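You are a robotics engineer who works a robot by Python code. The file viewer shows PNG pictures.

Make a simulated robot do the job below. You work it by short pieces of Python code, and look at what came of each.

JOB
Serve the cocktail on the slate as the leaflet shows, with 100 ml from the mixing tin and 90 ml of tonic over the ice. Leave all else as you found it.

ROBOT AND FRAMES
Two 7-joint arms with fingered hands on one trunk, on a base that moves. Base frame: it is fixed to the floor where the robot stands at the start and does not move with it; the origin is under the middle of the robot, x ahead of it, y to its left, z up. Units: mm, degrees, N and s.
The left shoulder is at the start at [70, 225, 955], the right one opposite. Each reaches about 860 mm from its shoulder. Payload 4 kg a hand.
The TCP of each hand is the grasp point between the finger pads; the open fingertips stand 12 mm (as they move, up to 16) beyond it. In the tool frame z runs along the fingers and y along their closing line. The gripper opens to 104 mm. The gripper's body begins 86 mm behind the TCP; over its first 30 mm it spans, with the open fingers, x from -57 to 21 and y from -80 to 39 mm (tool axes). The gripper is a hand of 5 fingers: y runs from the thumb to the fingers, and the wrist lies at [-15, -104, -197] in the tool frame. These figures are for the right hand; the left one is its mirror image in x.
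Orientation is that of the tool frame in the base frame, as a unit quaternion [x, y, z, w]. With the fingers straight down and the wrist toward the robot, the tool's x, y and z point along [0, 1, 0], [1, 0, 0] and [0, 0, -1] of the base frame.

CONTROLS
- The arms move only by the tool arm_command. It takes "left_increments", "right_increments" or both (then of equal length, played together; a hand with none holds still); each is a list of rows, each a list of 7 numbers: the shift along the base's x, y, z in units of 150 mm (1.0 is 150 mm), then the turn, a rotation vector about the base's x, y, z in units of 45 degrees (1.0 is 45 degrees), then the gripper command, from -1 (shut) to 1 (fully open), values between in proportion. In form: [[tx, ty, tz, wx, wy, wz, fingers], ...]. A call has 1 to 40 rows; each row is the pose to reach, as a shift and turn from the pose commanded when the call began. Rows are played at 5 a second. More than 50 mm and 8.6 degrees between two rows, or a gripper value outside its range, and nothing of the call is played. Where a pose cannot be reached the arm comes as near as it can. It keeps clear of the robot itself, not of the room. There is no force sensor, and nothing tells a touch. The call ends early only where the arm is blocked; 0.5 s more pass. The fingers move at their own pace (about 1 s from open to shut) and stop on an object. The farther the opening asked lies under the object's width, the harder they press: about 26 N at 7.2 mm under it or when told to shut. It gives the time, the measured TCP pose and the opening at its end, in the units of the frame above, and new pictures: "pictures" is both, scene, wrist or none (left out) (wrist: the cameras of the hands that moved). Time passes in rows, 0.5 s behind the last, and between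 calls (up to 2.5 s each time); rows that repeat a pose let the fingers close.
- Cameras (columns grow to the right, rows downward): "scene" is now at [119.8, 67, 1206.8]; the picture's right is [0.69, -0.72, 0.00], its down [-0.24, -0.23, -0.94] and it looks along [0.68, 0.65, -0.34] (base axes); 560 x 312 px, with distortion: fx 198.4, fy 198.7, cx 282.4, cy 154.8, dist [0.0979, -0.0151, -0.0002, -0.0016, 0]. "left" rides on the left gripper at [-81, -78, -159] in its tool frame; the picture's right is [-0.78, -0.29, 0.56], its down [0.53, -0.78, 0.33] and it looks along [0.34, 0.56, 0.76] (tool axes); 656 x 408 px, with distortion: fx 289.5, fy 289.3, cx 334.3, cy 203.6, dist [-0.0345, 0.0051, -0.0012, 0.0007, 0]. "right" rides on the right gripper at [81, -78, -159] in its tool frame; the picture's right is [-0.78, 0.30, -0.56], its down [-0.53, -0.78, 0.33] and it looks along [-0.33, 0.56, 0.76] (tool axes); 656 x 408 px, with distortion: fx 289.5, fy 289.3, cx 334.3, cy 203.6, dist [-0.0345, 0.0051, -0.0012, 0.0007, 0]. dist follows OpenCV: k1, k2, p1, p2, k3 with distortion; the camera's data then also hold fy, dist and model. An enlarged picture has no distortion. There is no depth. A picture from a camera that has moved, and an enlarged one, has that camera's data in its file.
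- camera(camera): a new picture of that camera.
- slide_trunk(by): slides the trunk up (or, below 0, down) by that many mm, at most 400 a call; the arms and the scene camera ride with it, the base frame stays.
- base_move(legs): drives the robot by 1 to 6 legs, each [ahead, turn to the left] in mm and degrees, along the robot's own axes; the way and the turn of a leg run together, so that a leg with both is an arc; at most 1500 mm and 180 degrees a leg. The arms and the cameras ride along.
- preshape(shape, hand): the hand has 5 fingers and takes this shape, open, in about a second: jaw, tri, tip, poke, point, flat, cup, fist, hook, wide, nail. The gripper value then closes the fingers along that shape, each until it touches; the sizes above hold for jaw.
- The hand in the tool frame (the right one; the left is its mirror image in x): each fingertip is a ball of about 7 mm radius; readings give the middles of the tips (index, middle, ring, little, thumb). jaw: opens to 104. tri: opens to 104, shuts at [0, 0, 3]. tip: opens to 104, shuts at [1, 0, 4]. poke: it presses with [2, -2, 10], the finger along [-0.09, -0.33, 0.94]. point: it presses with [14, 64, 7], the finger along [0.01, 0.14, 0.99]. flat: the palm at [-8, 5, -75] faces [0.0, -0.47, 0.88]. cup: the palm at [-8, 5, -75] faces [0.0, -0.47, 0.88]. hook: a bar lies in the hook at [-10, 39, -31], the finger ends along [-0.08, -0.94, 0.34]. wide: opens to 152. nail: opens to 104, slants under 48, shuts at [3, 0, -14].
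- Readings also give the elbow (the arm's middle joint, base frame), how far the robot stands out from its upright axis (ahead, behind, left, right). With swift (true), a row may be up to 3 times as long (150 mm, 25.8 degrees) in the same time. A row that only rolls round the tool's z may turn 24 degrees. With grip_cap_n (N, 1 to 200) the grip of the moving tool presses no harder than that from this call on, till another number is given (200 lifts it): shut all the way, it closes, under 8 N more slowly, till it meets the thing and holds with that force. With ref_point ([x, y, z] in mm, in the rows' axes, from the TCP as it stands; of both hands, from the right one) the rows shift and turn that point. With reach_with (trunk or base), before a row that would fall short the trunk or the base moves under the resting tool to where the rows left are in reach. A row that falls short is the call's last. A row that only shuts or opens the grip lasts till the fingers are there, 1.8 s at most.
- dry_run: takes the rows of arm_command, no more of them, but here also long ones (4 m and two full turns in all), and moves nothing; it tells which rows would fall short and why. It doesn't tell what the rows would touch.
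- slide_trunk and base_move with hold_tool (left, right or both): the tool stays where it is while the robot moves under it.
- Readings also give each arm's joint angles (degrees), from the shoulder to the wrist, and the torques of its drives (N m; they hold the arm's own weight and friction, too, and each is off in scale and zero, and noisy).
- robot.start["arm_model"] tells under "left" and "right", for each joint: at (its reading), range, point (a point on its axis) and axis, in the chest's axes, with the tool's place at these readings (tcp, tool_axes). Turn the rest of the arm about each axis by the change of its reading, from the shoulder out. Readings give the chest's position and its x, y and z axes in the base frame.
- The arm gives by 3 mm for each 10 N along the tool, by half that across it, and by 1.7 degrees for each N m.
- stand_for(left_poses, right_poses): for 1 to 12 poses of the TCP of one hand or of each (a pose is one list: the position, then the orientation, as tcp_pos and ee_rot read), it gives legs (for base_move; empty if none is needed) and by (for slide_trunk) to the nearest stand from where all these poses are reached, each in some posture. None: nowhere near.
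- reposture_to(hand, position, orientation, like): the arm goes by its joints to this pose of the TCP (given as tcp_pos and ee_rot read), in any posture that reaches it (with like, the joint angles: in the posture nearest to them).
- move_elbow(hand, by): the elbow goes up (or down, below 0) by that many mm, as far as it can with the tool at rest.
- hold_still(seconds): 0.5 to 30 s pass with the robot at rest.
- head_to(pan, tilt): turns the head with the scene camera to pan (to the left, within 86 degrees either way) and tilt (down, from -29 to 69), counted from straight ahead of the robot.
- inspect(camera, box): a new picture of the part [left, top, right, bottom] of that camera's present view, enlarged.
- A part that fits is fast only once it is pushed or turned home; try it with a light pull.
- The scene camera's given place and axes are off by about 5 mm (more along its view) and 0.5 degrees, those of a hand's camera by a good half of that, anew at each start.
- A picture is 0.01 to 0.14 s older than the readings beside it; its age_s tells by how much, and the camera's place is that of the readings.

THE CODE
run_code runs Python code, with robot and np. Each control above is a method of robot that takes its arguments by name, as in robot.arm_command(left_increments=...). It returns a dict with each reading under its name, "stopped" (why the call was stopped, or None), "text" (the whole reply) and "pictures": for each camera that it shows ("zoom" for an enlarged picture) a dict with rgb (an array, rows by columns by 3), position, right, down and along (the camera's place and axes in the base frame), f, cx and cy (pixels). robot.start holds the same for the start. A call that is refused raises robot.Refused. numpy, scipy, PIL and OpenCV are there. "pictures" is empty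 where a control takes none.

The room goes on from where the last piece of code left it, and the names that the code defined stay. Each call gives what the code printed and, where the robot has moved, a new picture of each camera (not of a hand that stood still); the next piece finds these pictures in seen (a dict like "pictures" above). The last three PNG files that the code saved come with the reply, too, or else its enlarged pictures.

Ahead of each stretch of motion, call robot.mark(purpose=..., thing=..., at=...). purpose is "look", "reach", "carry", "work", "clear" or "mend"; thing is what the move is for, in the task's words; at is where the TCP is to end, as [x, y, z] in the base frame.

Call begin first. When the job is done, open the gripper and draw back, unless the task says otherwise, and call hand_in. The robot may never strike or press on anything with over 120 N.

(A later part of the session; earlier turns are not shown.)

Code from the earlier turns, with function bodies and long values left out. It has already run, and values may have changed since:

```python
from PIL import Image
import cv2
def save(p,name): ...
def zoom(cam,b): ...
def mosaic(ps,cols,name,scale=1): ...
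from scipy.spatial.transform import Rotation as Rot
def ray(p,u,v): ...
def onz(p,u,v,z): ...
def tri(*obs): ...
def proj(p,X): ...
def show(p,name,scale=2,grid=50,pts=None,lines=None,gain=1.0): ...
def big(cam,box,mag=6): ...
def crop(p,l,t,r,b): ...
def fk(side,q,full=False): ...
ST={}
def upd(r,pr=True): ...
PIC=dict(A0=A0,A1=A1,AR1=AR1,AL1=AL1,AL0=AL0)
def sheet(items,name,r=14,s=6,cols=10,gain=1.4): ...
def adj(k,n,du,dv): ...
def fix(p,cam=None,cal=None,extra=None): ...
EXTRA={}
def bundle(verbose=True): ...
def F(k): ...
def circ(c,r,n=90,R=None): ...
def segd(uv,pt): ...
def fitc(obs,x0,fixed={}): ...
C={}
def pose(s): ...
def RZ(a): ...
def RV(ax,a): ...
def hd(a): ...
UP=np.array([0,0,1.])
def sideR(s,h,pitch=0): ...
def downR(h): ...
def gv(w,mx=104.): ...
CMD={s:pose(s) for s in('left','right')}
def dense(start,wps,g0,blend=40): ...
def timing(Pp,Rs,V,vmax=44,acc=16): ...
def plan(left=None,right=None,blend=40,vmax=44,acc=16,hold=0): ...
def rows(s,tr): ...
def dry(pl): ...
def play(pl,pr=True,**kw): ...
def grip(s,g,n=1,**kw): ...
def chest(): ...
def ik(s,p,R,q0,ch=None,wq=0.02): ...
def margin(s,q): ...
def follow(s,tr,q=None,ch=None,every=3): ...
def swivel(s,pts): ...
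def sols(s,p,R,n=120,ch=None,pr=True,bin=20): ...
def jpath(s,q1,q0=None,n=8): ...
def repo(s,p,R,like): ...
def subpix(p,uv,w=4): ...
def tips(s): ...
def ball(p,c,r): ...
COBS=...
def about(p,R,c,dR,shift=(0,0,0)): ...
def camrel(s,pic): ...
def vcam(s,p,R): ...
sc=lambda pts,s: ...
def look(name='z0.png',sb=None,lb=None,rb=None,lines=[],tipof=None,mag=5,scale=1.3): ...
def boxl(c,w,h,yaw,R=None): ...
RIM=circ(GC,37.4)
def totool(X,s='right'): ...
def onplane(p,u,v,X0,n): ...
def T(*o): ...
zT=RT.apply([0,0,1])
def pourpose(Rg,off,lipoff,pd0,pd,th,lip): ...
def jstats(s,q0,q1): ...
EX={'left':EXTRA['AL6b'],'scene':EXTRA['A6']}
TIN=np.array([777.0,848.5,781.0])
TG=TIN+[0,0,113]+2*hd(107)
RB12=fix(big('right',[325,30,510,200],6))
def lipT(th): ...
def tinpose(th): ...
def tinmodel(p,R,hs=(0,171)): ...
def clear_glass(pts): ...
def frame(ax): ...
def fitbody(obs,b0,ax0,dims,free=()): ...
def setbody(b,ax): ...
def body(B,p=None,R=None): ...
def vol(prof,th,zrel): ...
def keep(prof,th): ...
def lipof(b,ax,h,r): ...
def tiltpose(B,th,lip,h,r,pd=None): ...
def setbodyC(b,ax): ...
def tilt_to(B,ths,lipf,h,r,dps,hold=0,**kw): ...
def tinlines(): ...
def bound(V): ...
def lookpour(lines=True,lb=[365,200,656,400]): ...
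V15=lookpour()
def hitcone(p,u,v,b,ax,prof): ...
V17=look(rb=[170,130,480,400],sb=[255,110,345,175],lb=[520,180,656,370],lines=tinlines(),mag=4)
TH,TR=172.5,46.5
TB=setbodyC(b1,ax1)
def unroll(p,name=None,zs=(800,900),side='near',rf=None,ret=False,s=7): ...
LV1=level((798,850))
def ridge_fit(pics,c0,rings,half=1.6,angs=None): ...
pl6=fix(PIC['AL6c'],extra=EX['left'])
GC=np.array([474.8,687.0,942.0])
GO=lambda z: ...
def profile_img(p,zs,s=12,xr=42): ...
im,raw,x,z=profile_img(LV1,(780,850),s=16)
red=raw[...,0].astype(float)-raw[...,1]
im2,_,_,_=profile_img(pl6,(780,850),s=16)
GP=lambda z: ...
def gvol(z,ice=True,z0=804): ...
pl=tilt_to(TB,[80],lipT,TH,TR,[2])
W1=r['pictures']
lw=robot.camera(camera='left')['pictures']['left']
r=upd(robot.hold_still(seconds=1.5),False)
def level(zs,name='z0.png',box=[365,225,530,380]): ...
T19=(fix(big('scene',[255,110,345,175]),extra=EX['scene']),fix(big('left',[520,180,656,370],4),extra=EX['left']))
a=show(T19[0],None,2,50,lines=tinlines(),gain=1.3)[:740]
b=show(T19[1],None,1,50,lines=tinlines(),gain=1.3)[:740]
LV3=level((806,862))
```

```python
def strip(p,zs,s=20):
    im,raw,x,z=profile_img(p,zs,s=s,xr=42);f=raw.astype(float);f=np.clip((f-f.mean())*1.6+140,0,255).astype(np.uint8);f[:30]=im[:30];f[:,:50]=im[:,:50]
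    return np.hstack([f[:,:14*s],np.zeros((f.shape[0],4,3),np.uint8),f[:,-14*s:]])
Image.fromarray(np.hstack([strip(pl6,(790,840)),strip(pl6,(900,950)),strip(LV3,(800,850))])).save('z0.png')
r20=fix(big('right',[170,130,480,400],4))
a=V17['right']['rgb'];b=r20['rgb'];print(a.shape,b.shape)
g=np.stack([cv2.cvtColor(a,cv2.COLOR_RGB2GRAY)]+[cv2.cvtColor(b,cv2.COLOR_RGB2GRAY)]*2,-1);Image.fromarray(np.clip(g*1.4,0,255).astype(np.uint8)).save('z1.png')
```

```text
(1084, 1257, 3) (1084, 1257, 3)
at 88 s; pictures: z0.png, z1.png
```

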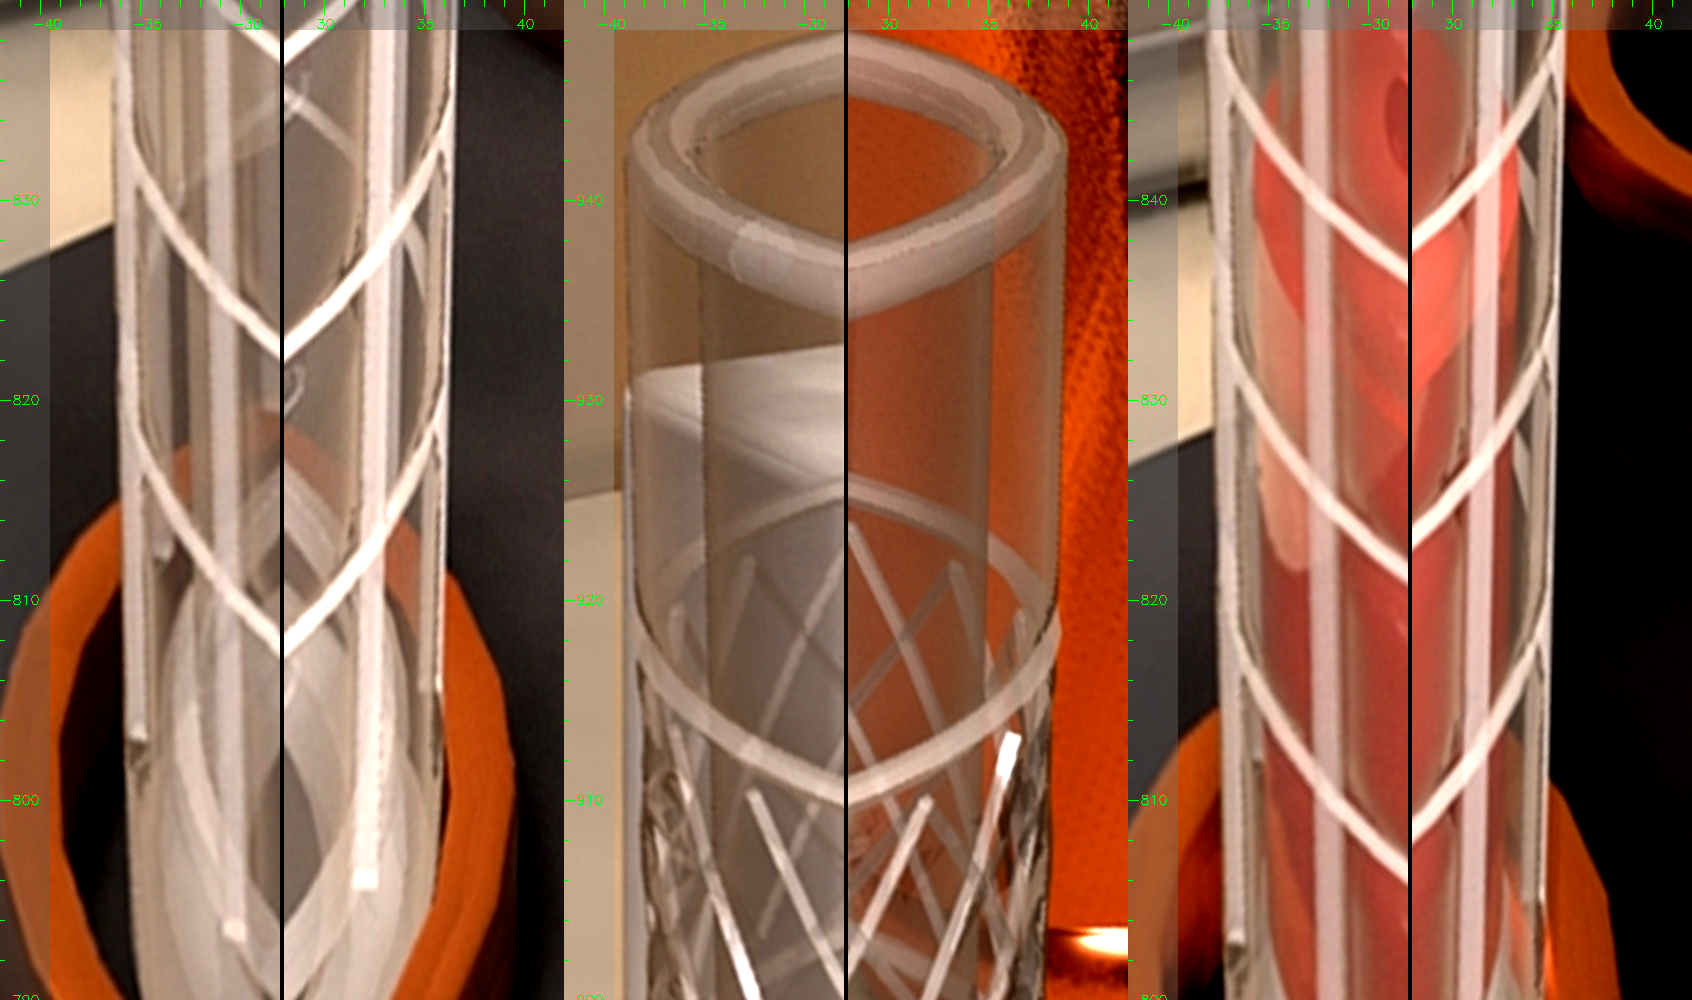

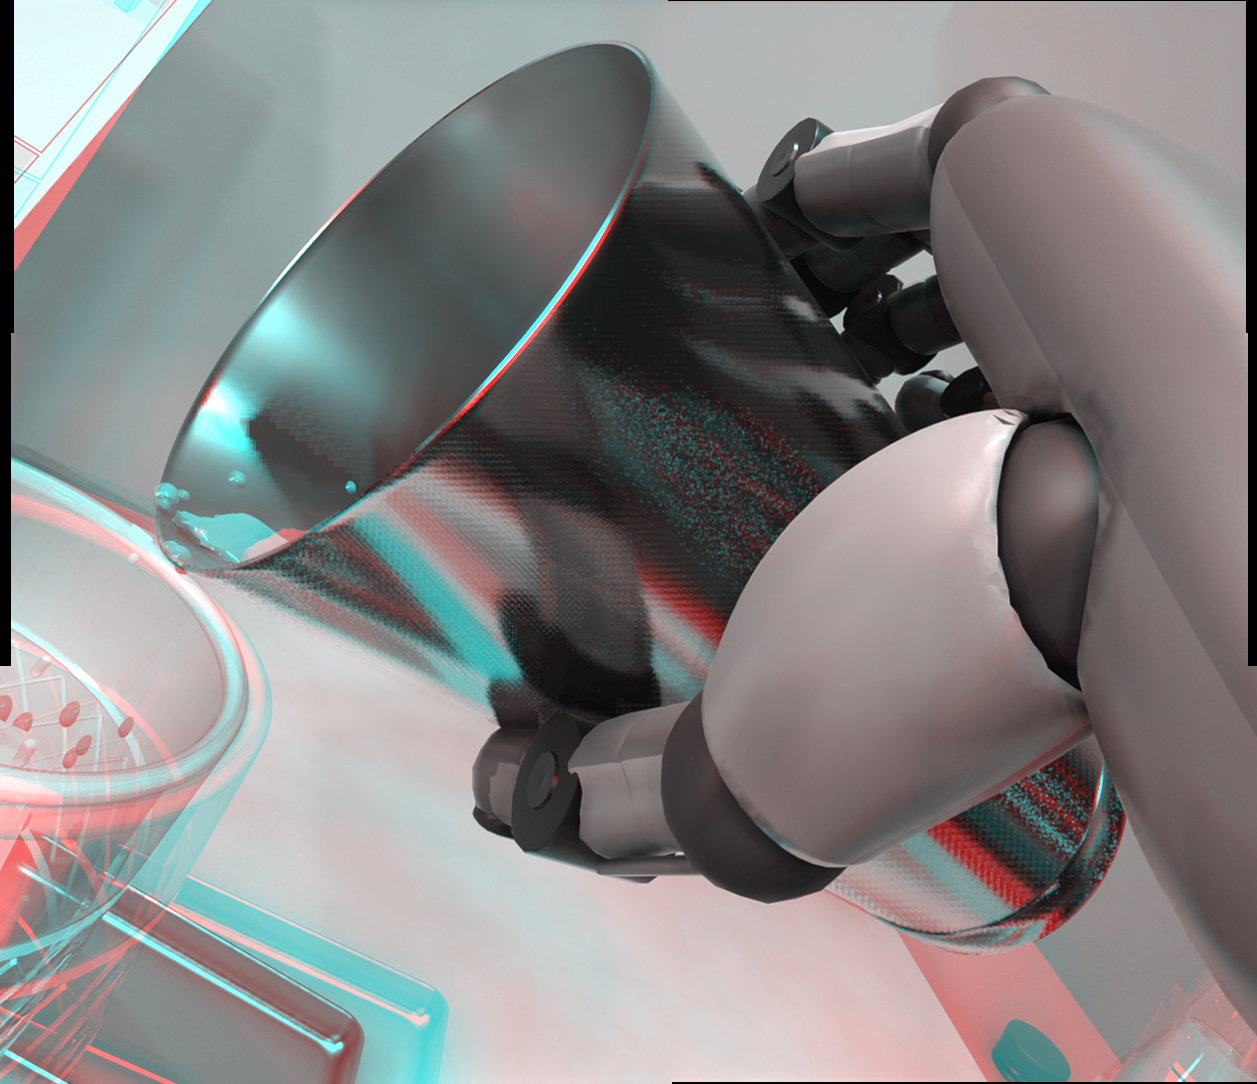

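```python
GP=lambda z:32.3+0.026*(np.asarray(z)-820)
print({z:round(gvol(z),1) for z in range(838,892,2)})
pl=tilt_to(TB,[81.2],lipT,TH,TR,[2]);r=play(pl)
r=upd(robot.hold_still(seconds=2.5),False)
for i in range(2):
    LV4=level((812,868))
```

```text
{838: 76.5, 840: 81.3, 842: 86.0, 844: 90.8, 846: 95.5, 848: 100.3, 850: 105.2, 852: 110.0, 854: 114.9, 856: 119.8, 858: 124.7, 860: 129.6, 862: 134.6, 864: 139.6, 866: 144.5, 868: 149.6, 870: 154.6, 872: 159.7, 874: 164.8, 876: 169.9, 878: 175.0, 880: 180.2, 882: 185.3, 884: 190.5, 886: 195.7, 888: 201.0, 890: 206.3}
right t 89.0 tcp [551.2 705.5 994.4] err [-0.1  0.5 -0.3] rot err [-0.3  0.1  0. ] w 72.2 q [57.9, 25.9, -75.7, 128.0, -24.7, -91.4, 72.2] el [886.9, 502.3, 948.0]
at 95 s; pictures: scene, z0.png
```

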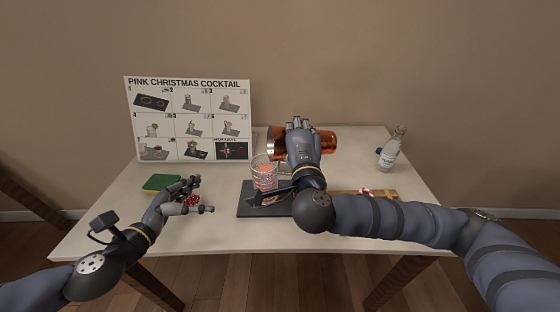

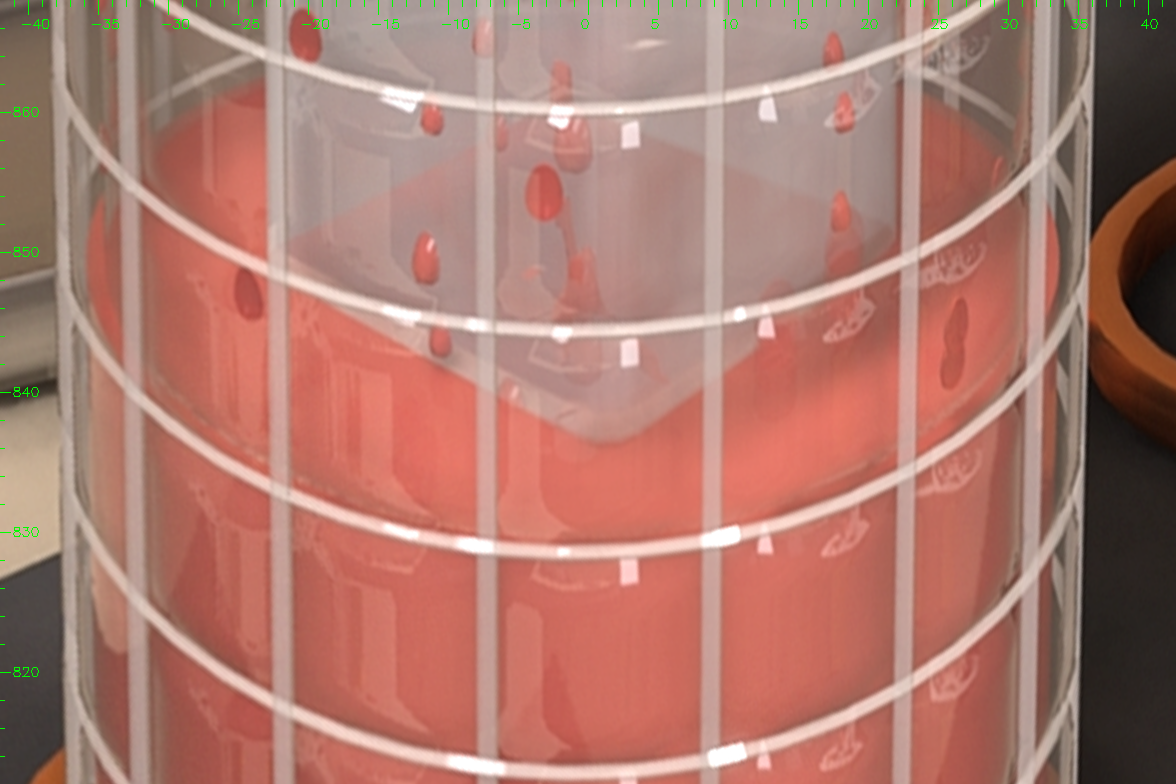

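```python
robot.mark(purpose='carry',thing='mixing tin',at=TG.tolist())
def uprightpose(B,base,h):
    """pose with the held body upright at base, the tool's z heading h"""
    a=B['ax'];zt=np.array([0,0,1.]);zt=zt-a*(a@zt);zt/=np.linalg.norm(zt)
    R=Rot.from_matrix(np.stack([hd(h),np.cross(UP,hd(h)),UP],1)@np.stack([zt,np.cross(a,zt),a],1).T);return np.array(base)-R.apply(B['b']),R
pl1=tilt_to(TB,[72,50],lipT,TH,TR,[22,35])['right']
save_cmd=CMD['right'];CMD['right']=pl1[-1][:2]
pU,RU=uprightpose(TB,TIN+[0,0,12],107)
p20=tiltpose(TB,15,lipT(15)+[10,5,0],TH,TR)
pl2=plan(right=[(*tiltpose(TB,35,lipT(35),TH,TR),None,0.8),(*p20,None,0.8),(pU+[-8,-8,45],RU,None,0.8),(pU,RU,None,0.5)],blend=30,acc=14)['right']
CMD['right']=save_cmd;pl={'right':pl1+pl2};dry(pl)
for p,R,g in pl['right']:
    b,ax=body(TB,p,R);pts=np.vstack([circ(b+ax*h,32+h/172*14.5,36,frame(ax)) for h in range(0,173,4)])
    print(round(pts[:,2].min()),round(clear_glass(pts),1),end=' | ')
play(pl)
V21=look(rb=[170,130,480,400],sb=[325,105,420,185],lines=tinlines(),mag=3)
```

```text
{'right': 23} every row is in reach
right fingertips at the last pose, as now bent (base frame): [[819.0, 867.0, 915.0], [819.0, 863.0, 898.0], [820.0, 855.0, 882.0], [824.0, 840.0, 870.0], [733.0, 838.0, 907.0]]
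939 13.4 | 931 12.8 | 922 12.2 | 909 11.9 | 896 11.8 | 884 12.1 | 872 12.6 | 869 12.9 | 862 13.8 | 852 15.7 | 844 19.5 | 838 25.4 | 833 31.9 | 830 48.7 | 831 80.6 | 832 114.1 | 833 148.1 | 834 182.3 | 836 216.2 | 832 241.9 | 816 254.0 | 800 256.5 | 793 257.6 | right t 100.9 tcp [774.4 848.3 907.7] err [-0.5  0.9  0.6] rot err [-0.1  0.  -0.1] w 70.1 q [30.4, 33.2, -39.6, 103.4, -28.3, -68.0, 149.4] el [932.0, 398.0, 867.1]
scene shown x 1.75
right shown x 1.0
at 101 s; pictures: scene, right, z0.png, z2.png
```

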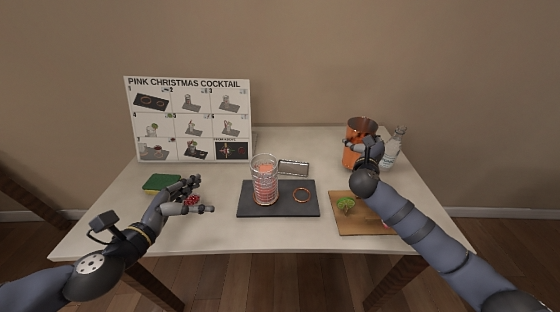

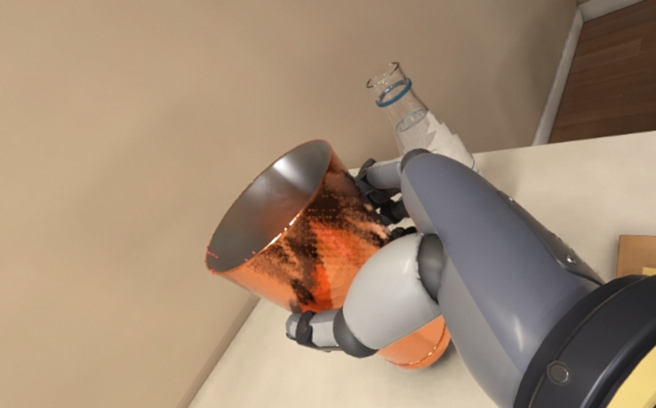

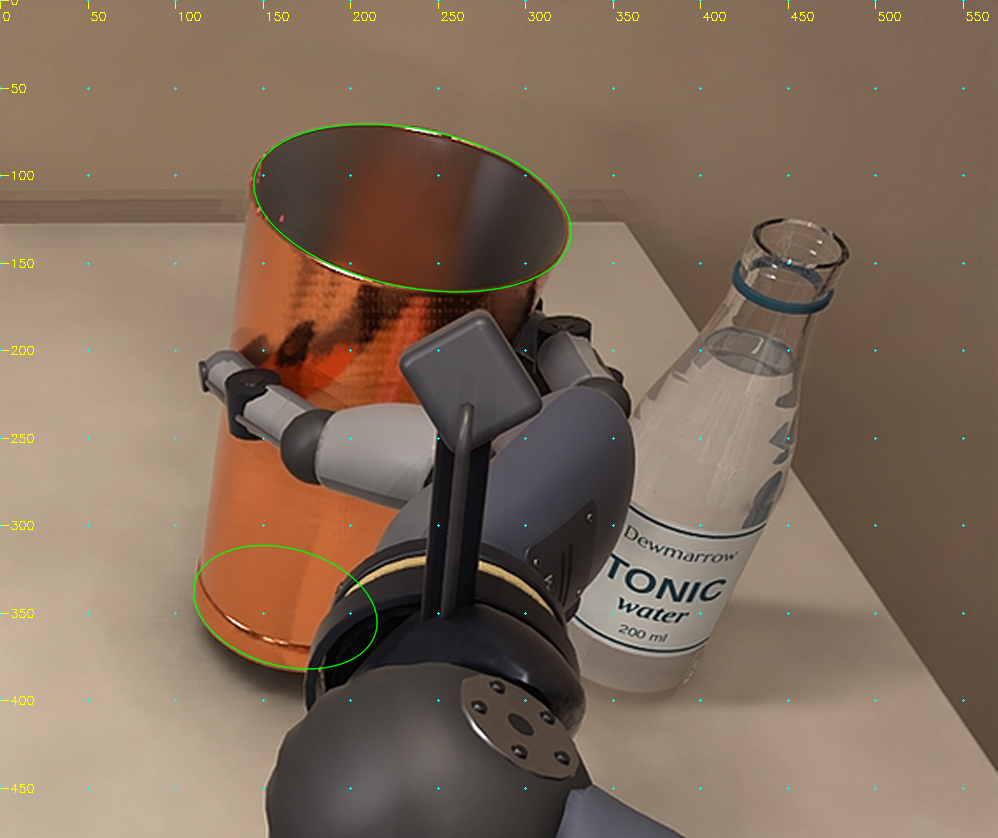

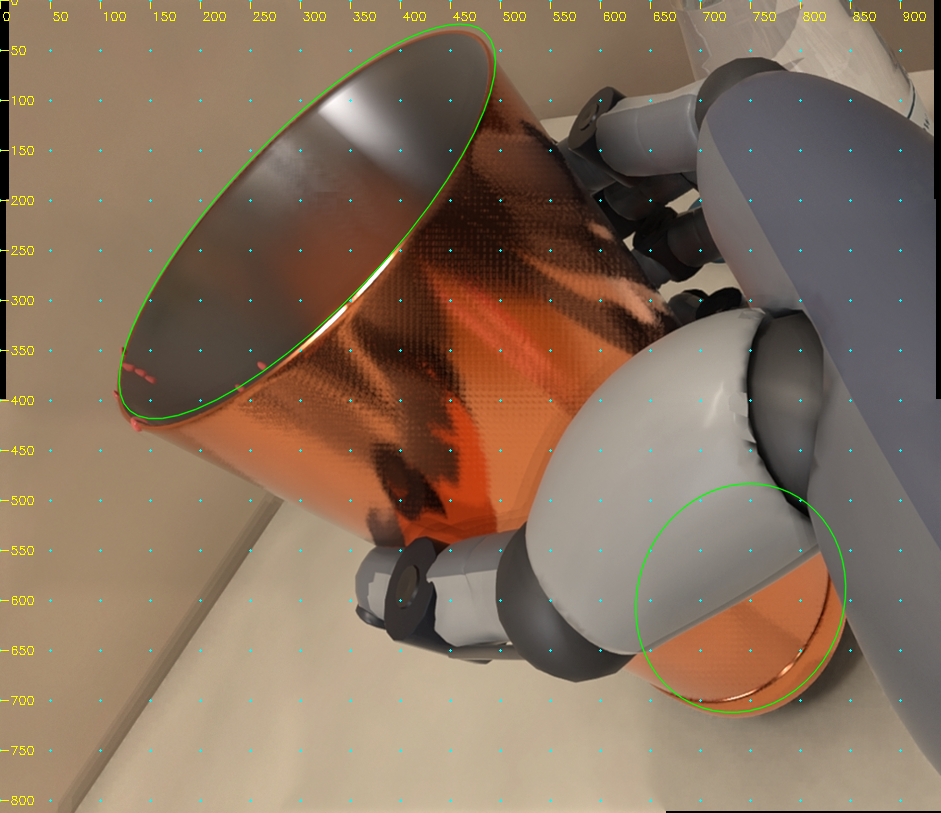

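```python
p0,R0_=CMD['right']
play(plan(right=[(p0+[0,0,-12.5],None,None,0.2)]))
robot.mark(purpose='clear',thing='mixing tin',at=(TG-100*zT).tolist())
grip('right',1.0,grip_cap_n=200)
PIC['RB12']=RB12;PIC['S21']=V21['scene'];EXTRA['S21']=EXTRA['A6'];PIC['L15']=V15['left'];EXTRA['L15']=EXTRA['AL6b']
COBS['bot']['RB12']=[(96,262),(273,82),(170,148),(215,165),(150,233)]
COBS['bot']['S21']=sc([(752,240),(849,255),(790,219),(810,273)],1.75)
C['bot']=fitc(COBS['bot'],C['bot'][0]);print(C['bot'])
BOT=np.array([*C['bot'][0][:2],781.])
def prof2(p,c,zs,s=5,xr=32):
    global GC
    g=GC;GC=np.array(c)
    try: return profile_img(p,zs,s=s,xr=xr)[0]
    finally: GC=g
SB=fix(big('scene',[365,118,420,178]),extra=EX['scene'])
Image.fromarray(np.hstack([prof2(p,BOT,(770,970)) for p in(F('A0'),F('A1'),F('RB12'),F('L15'),SB)])).save('z0.png')
```

```text
right t 101.6 tcp [774.5 848.  894.5] err [-0.4  0.6 -0.1] rot err [-0.1  0.  -0.1] w 70.1 q [29.9, 33.5, -40.8, 102.2, -29.6, -67.1, 151.6] el [932.8, 400.6, 868.8]
right t 103.2 tcp [774.8 848.  895. ] err [-0.1  0.6  0.4] rot err [-0.2 -0.2 -0. ] w 101.0 q [29.9, 33.5, -40.7, 102.2, -29.5, -67.1, 151.5] el [932.8, 400.6, 868.8]
tips [[5.9, 57.9, 3.1], [-11.2, 57.7, 2.7], [-27.1, 59.5, -0.5], [-43.2, 57.1, -18.7], [0.0, -60.1, 1.6]]
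(array([895. , 841.5, 957.9,  13.7]), 1.29)
at 103 s; pictures: scene, right, z0.png
```

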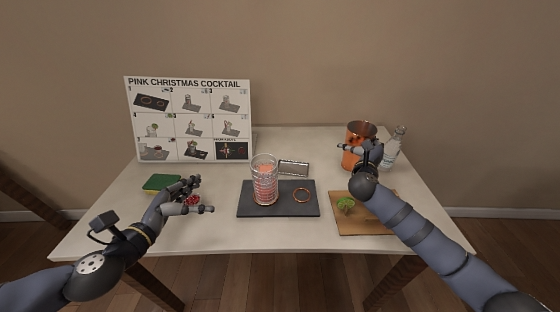

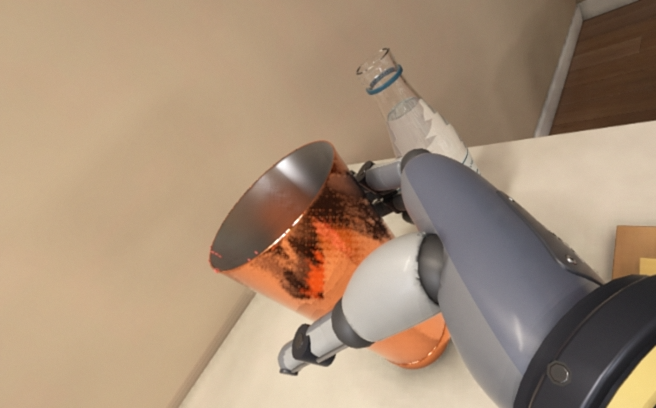

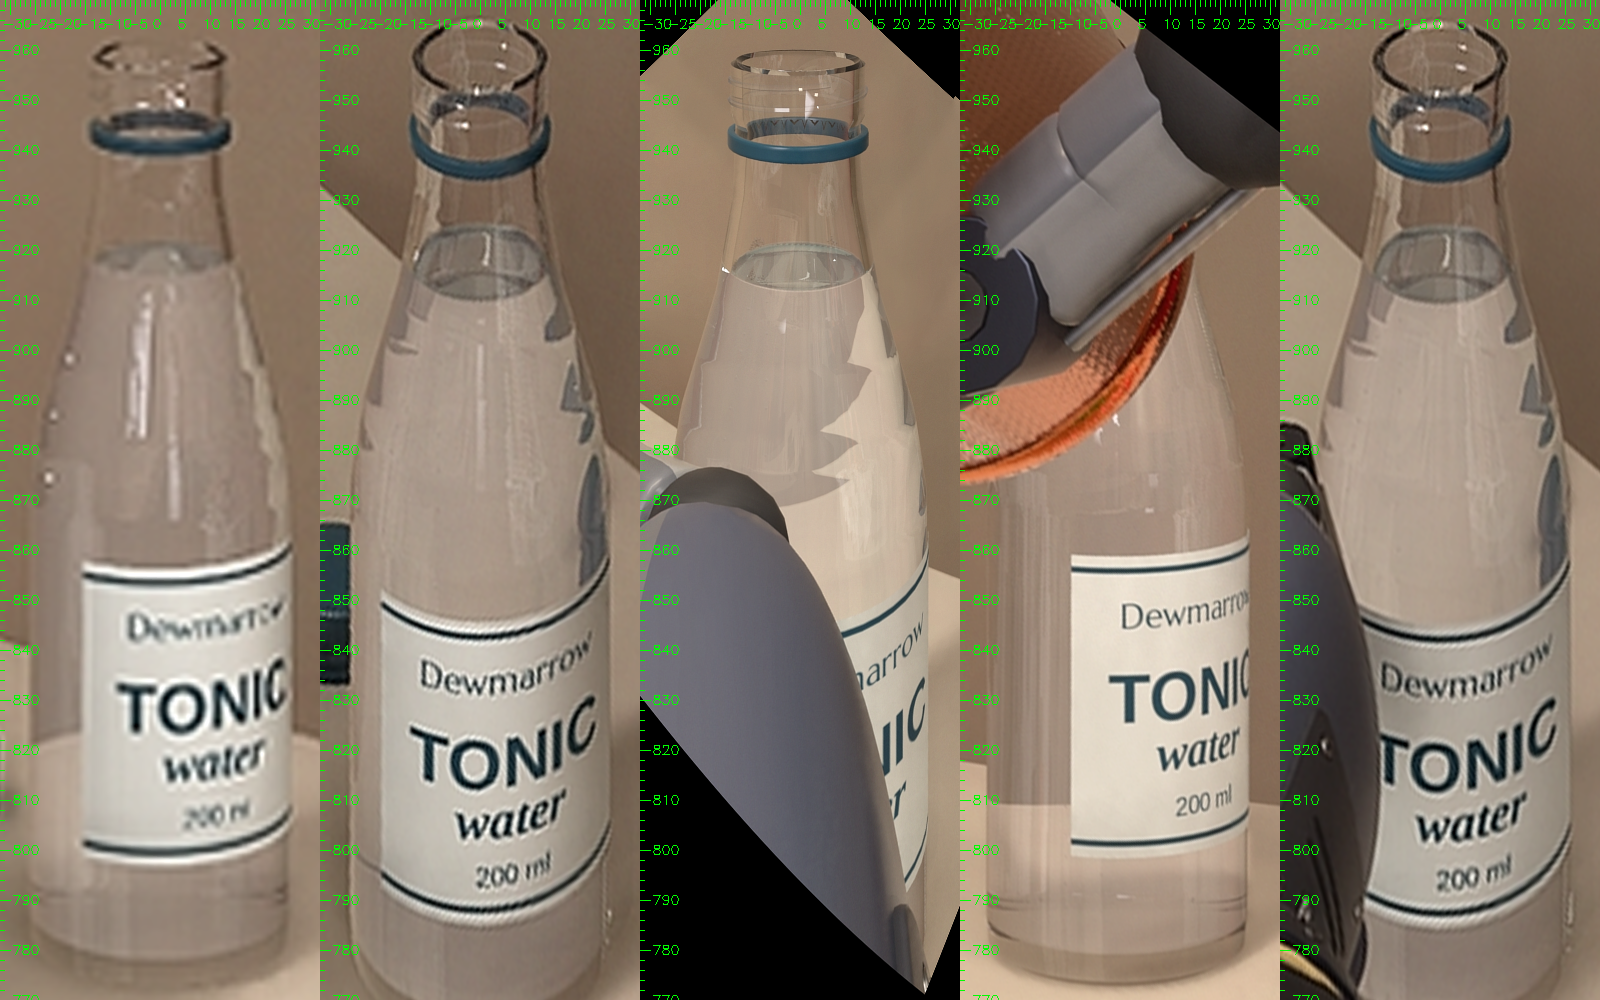

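```python
BP=[(5,23.0),(8,23.6),(90,23.6),(99,22.6),(109,20.1),(119,17.1),(129,14.3),(137,12.2),(149,10.6),(157,10.2),(177,10.6)]
print(round(vol(BP,0,136)),{t:round(keep(BP,t)) for t in range(60,100,2)})
RB_=sideR('right',103,10);zB=RB_.apply([0,0,1]);BG=BOT+[0,0,81]+1*hd(103)
robot.mark(purpose='reach',thing='tonic bottle',at=BG.tolist())
p0,R0_=CMD['right'];z0=R0_.apply([0,0,1])
pl=plan(right=[(p0-112*z0,None,1,0.8),(BG-85*zB+[0,0,5],RB_,gv(88),0.8),(BG,RB_,gv(80),0.6)],blend=28);dry(pl)
def handpts(p,R,w,s='right'):
    h=w/2+7;L=[]
    for x in(6,-11,-28,-43): L+=[[x,h,3],[x,h+3,-15],[x,h/2+28,-38],[x,25,-70]]
    L+=[[0,-h,3],[2,-h-3,-20],[4,-h/2-24,-50],[4,-45,-85]]
    return p+R.apply(np.array(L)*([1,1,1] if s=='right' else[-1,1,1]))
for p,R,g in pl['right']:
    H=handpts(p,R,(g+1)*52);print(p,'tin',round((np.linalg.norm(H[:,:2]-TIN[:2],axis=1)-(32+(H[:,2]-781)*0.085)).min()-8),'bot',round(np.linalg.norm(H[:,:2]-BOT[:2],axis=1).min()-26-8))
```

```text
201 {60: 209, 62: 209, 64: 208, 66: 206, 68: 204, 70: 201, 72: 196, 74: 189, 76: 180, 78: 168, 80: 150, 82: 129, 84: 107, 86: 85, 88: 63, 90: 42, 92: 24, 94: 9, 96: 2, 98: 0}
{'right': 11} every row is in reach
right fingertips at the last pose, as now bent (base frame): [[950.0, 860.0, 868.0], [952.0, 858.0, 850.0], [953.0, 851.0, 836.0], [956.0, 830.0, 823.0], [836.0, 830.0, 862.0]]
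[778.  837.1 897.2] tin 6 bot 15
[785.7 811.9 903.6] tin 14 bot 18
[795.7 779.2 911.8] tin 36 bot 26
[812.7 750.1 916.6] tin 64 bot 41
[845.7 749.7 906.6] tin 62 bot 38
[878.4 755.1 894.6] tin 65 bot 43
[905.2 766.1 882.7] tin 71 bot 50
[906.7 790.4 874.6] tin 57 bot 35
[901.  815.5 868.5] tin 39 bot 19
[896.6 834.3 864. ] tin 29 bot 14
[894.7 842.5 862. ] tin 26 bot 13
at 103 s; pictures: scene
```

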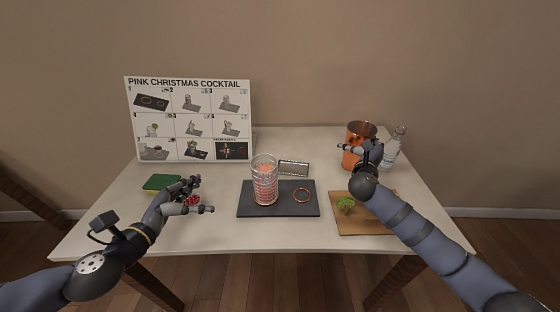

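```python
play(pl)
grip('right',gv(30),grip_cap_n=20)
BH,BR=177,13.0
def botlines(B=None):
    b,ax=body(B or BB,*CMD['right']);M=frame(ax);return [circ(b+ax*h,r,60,M) for h,r in((177,13.2),(161.5,14.2),(81,26),(21,26),(1,25))]
BB=setbodyC(BOT,UP)
V22=look(rb=[220,90,500,400],sb=[365,118,420,178],lines=botlines(),mag=3)
LV5=level((812,868),'z1.png')
```

```text
right t 106.5 tcp [894.9 842.3 860.5] err [ 0.2 -0.2 -1.5] rot err [-0.2 -0.2  0.2] w 81.0 q [14.4, 31.0, -15.8, 97.0, -33.5, -47.6, 149.8] el [930.0, 333.1, 832.1]
right t 107.9 tcp [894.5 844.1 860.7] err [-0.2  1.6 -1.3] rot err [-0.2 -0.2  0.2] w 42.4 q [14.5, 31.0, -15.9, 97.1, -33.5, -47.7, 149.7] el [930.0, 333.1, 832.1]
tips [[6.4, 25.8, 3.7], [-11.0, 27.9, 4.3], [-28.5, 26.9, -0.5], [-42.1, 25.1, -12.2], [0.6, -31.9, 2.8]]
scene shown x 2.0
right shown x 0.75
at 108 s; pictures: scene, right, z0.png, z2.png, z1.png
```

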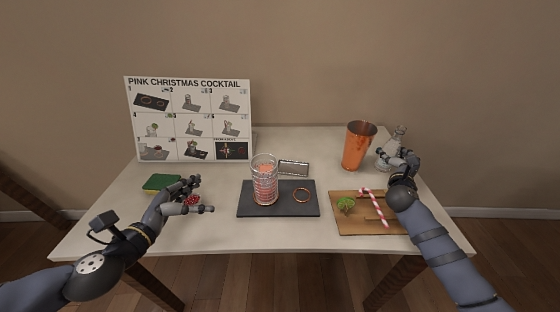

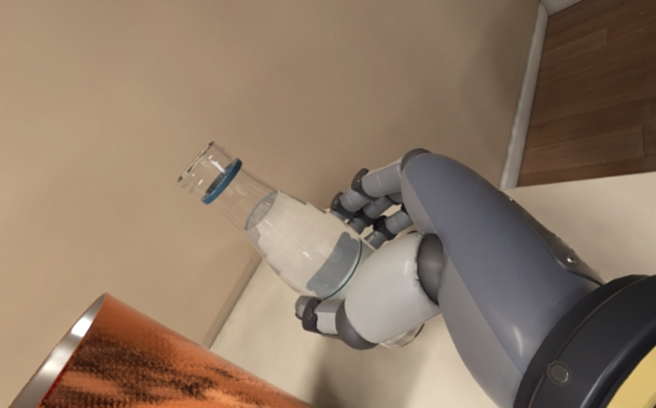

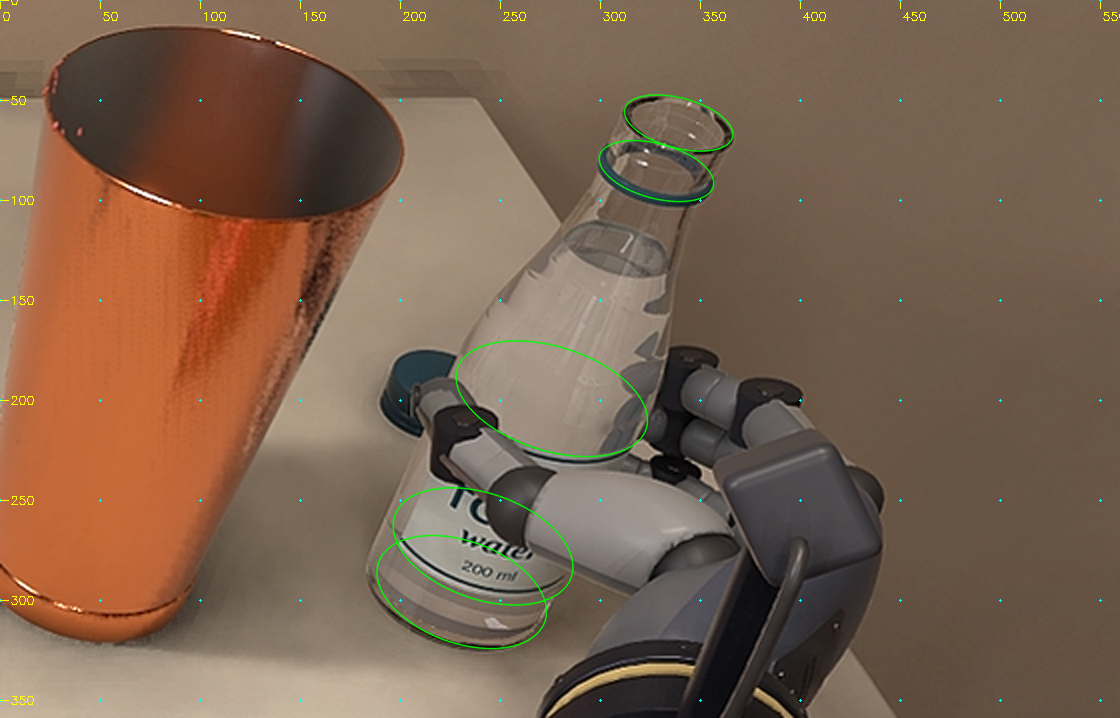

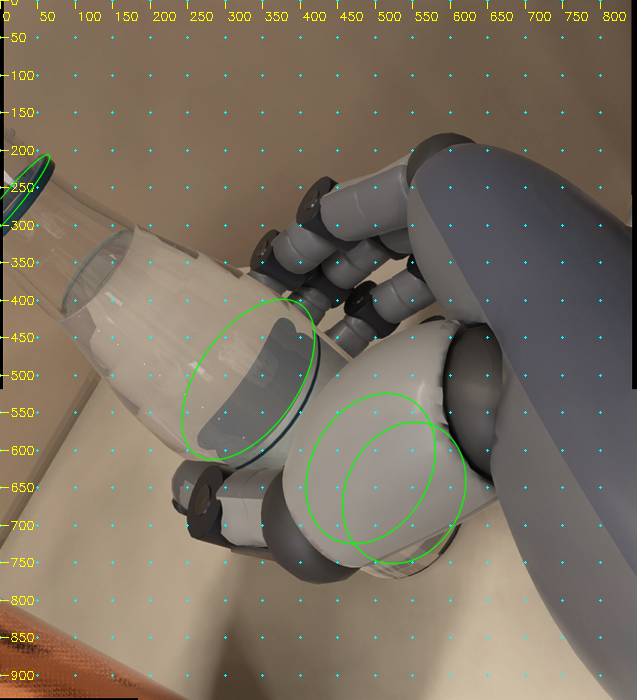

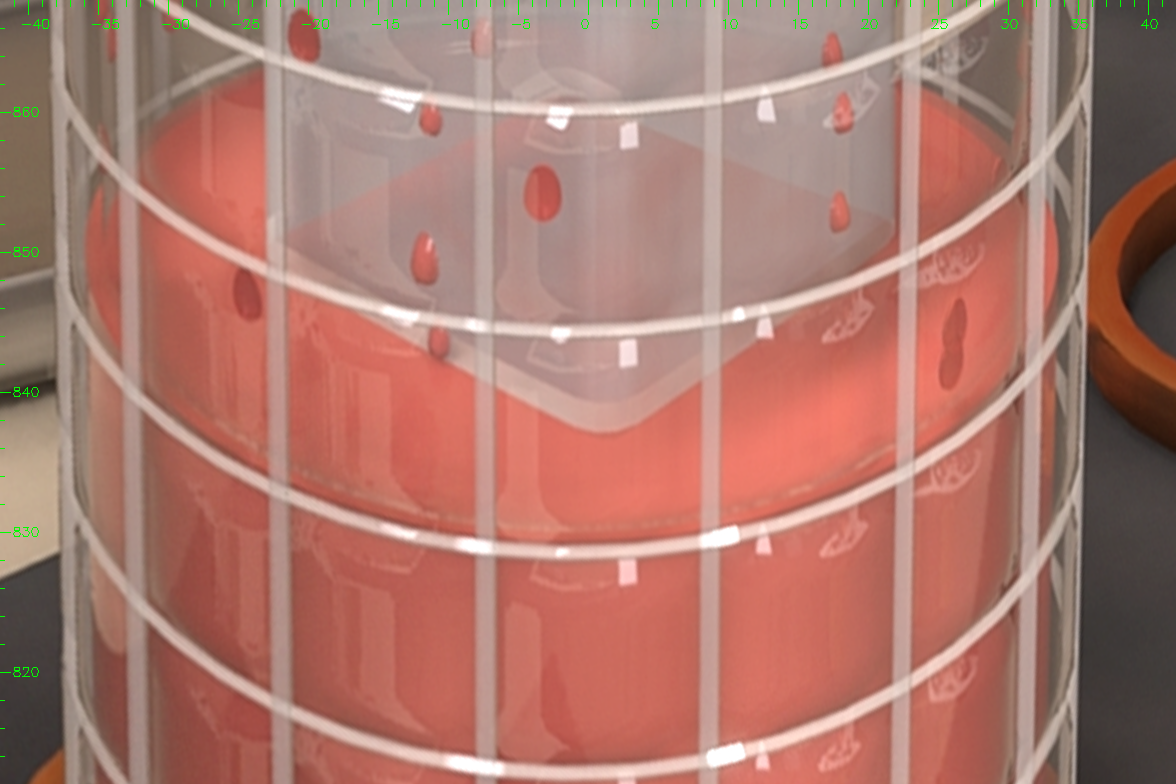

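```python
BB=setbodyC(BOT+[-2,1,0],np.array([2,-1,177])/177.01)
PD=192
def lipB(th):
    d=np.interp(th,[0,20,42,60,70,80,95],[70,45,27,18,15,15,15]);h=np.interp(th,[0,20,42,60,70,80,95],[80,65,42,28,23,19,17])
    return np.array([GC[0],GC[1],943.5])-d*hd(PD)+h*UP
pB0,RB0=CMD['right'];save_cmd=CMD['right']
CMD['right']=(pB0,RZ(36)*RB0)
w=[(*tiltpose(BB,t,lipB(t),BH,BR),None,s) for t,s in((25,0.8),(45,0.6),(60,0.5))]
CMD['right']=save_cmd
robot.mark(purpose='carry',thing='tonic bottle',at=w[-1][0].tolist())
pl=plan(right=[(pB0+[2,-10,50],None,None,0.7),((850,735,935),RZ(12)*RB0,None,0.85),((700,722,938),RZ(28)*RB0,None,0.85)]+w,blend=35,acc=11);dry(pl)
BO=lambda h:np.interp(h,[0,90,99,109,119,129,137,149,157,160,177],[26,26,25,22.5,19.5,16.7,14.5,12.7,12,14.2,13.2])
for p,R,g in pl['right']:
    b,ax=body(BB,p,R);pts=np.vstack([circ(b+ax*h,BO(h),24,frame(ax)) for h in range(0,178,4)]);H=handpts(p,R,50)
    print(p,'low',round(pts[:,2].min()),'glass',round(clear_glass(pts),1),round(clear_glass(H)-8),'tin',round(np.linalg.norm(np.vstack([H,pts])[:,:2]-TIN[:2],axis=1).min()-54))
```

```text
{'right': 24} every row is in reach
right fingertips at the last pose, as now bent (base frame): [[567.0, 728.0, 931.0], [584.0, 731.0, 926.0], [600.0, 728.0, 921.0], [616.0, 718.0, 921.0], [557.0, 689.0, 889.0]]
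[895.  840.9 869.9] low 789 glass 380.5 353 tin 33
[895.7 837.3 887.8] low 807 glass 379.9 353 tin 34
[890.7 821.3 910. ] low 829 glass 369.9 348 tin 34
[877.  791.3 921.7] low 840 glass 348.3 334 tin 34
[861.4 759.6 929.2] low 848 glass 326.1 314 tin 42
[834.8 736.6 934.6] low 853 glass 296.4 285 tin 46
[799.3 730.6 936. ] low 855 glass 260.4 249 tin 40
[763.3 727.5 936.7] low 855 glass 224.3 214 tin 43
[727.3 724.4 937.4] low 856 glass 188.3 179 tin 51
[692.1 720.9 935.6] low 854 glass 153.8 144 tin 68
[658.7 717.  930.9] low 848 glass 119.5 112 tin 88
[625.4 712.9 925.1] low 840 glass 84.7 79 tin 105
[592.1 708.9 919.4] low 834 glass 49.6 47 tin 125
[561.9 705.2 914.1] low 829 glass 16.2 18 tin 146
[549.1 703.8 911. ] low 827 glass 0.5 7 tin 155
[548.  703.9 909.5] low 827 glass -3.3 7 tin 155
[551.2 704.6 908.5] low 827 glass -3.7 11 tin 148
[554.4 705.3 907.6] low 829 glass -4.4 16 tin 142
[557.4 705.9 907.6] low 832 glass -4.7 20 tin 136
[560.  706.5 908.3] low 835 glass -6.1 24 tin 131
[562.6 707.  909.8] low 840 glass -6.8 28 tin 127
[565.  707.5 911.3] low 844 glass -7.1 32 tin 123
[566.6 707.9 912.3] low 848 glass -8.0 35 tin 120
[567.4 708.  912.8] low 849 glass -8.8 36 tin 119
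at 108 s; pictures: scene
```

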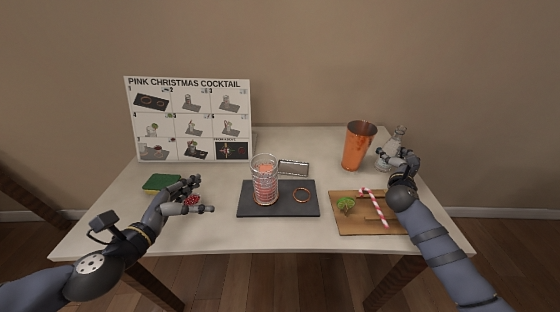

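```python
def tiltpose(B,th,lip,h,r,pd=None):
    pc,Rc=CMD['right'];b,ax=body(B,pc,Rc);a=np.sin(np.radians(th))*hd(PD if pd is None else pd)+np.cos(np.radians(th))*UP
    v=np.cross(ax,a);D=Rot.from_rotvec(v/max(np.linalg.norm(v),1e-9)*np.arctan2(np.linalg.norm(v),ax@a))
    b2,ax2=body(B,np.zeros(3),D*Rc);return np.array(lip)-lipof(b2,ax2,h,r),D*Rc
def lipB(th):
    d=np.interp(th,[0,20,42,60,70,80,95],[75,50,29,18,15,15,15]);h=np.interp(th,[0,20,42,60,70,80,95],[90,75,46,30,24,20,17])
    return np.array([GC[0],GC[1],943.5])-d*hd(PD)+h*UP
CMD['right']=(pB0,RZ(36)*RB0)
w=[(*tiltpose(BB,t,lipB(t),BH,BR),None,s) for t,s in((22,0.8),(45,0.7),(62,0.6))]
CMD['right']=save_cmd
robot.mark(purpose='carry',thing='tonic bottle',at=w[-1][0].tolist())
pl=plan(right=[(pB0+[2,-10,50],None,None,0.7),((850,735,938),RZ(12)*RB0,None,0.85),((700,722,942),RZ(28)*RB0,None,0.85)]+w,blend=35,acc=11);dry(pl)
mn=1e9
for p,R,g in pl['right']:
    b,ax=body(BB,p,R);pts=np.vstack([circ(b+ax*h,BO(h),24,frame(ax)) for h in range(0,178,4)]);H=handpts(p,R,50);mn=min(mn,clear_glass(pts),clear_glass(H)-8)
    print(p,round(pts[:,2].min()),round(clear_glass(pts),1),round(clear_glass(H)-8),end=' | ')
assert mn>9
play(pl)
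V23=look(rb=[80,100,450,400],sb=[245,125,335,200],lb=[440,200,656,408],lines=botlines()+[RIM],mag=4)
```

```text
{'right': 23} every row is in reach
right fingertips at the last pose, as now bent (base frame): [[580.0, 730.0, 958.0], [597.0, 733.0, 953.0], [613.0, 730.0, 949.0], [629.0, 720.0, 949.0], [572.0, 691.0, 915.0]]
[895.1 840.9 870. ] 789 380.5 353 | [895.7 837.1 888.3] 807 379.8 353 | [890.6 820.9 910.8] 829 369.6 348 | [876.7 790.6 923.2] 842 347.8 334 | [860.9 758.8 931.6] 850 325.6 313 | [833.8 736.2 937.7] 856 295.3 284 | [797.9 730.5 939.4] 858 259.0 248 | [761.5 727.3 940.4] 859 222.5 212 | [725.2 724.2 941.3] 860 186.3 177 | [689.7 720.8 940.8] 859 151.4 142 | [655.8 717.2 938.6] 855 116.7 109 | [622.5 713.6 936. ] 851 81.9 77 | [590.8 710.2 933.6] 848 48.6 46 | [574.2 708.5 931.9] 847 30.1 31 | [571.7 708.4 930.9] 847 25.5 30 | [573.6 708.8 930.1] 848 24.3 33 | [575.4 709.1 929.4] 850 22.4 37 | [576.9 709.5 929.9] 854 20.3 40 | [578.1 709.7 931.7] 859 18.7 43 | [579.2 709.9 934.6] 866 17.3 46 | [580.  710.1 936.9] 872 15.9 48 | [580.6 710.2 938.5] 876 15.0 50 | [580.8 710.3 939.3] 878 14.6 50 | right t 112.9 tcp [580.5 710.9 939.9] err [-0.3  0.6  0.6] rot err [-0.1  0.   0.1] w 37.9 q [34.0, 28.6, -58.2, 127.8, -30.8, -75.7, 84.9] el [904.7, 418.8, 862.8]
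scene shown x 2.0
left shown x 1.0
right shown x 0.5
at 114 s; pictures: scene, right, z0.png, z1.png, z2.png
```

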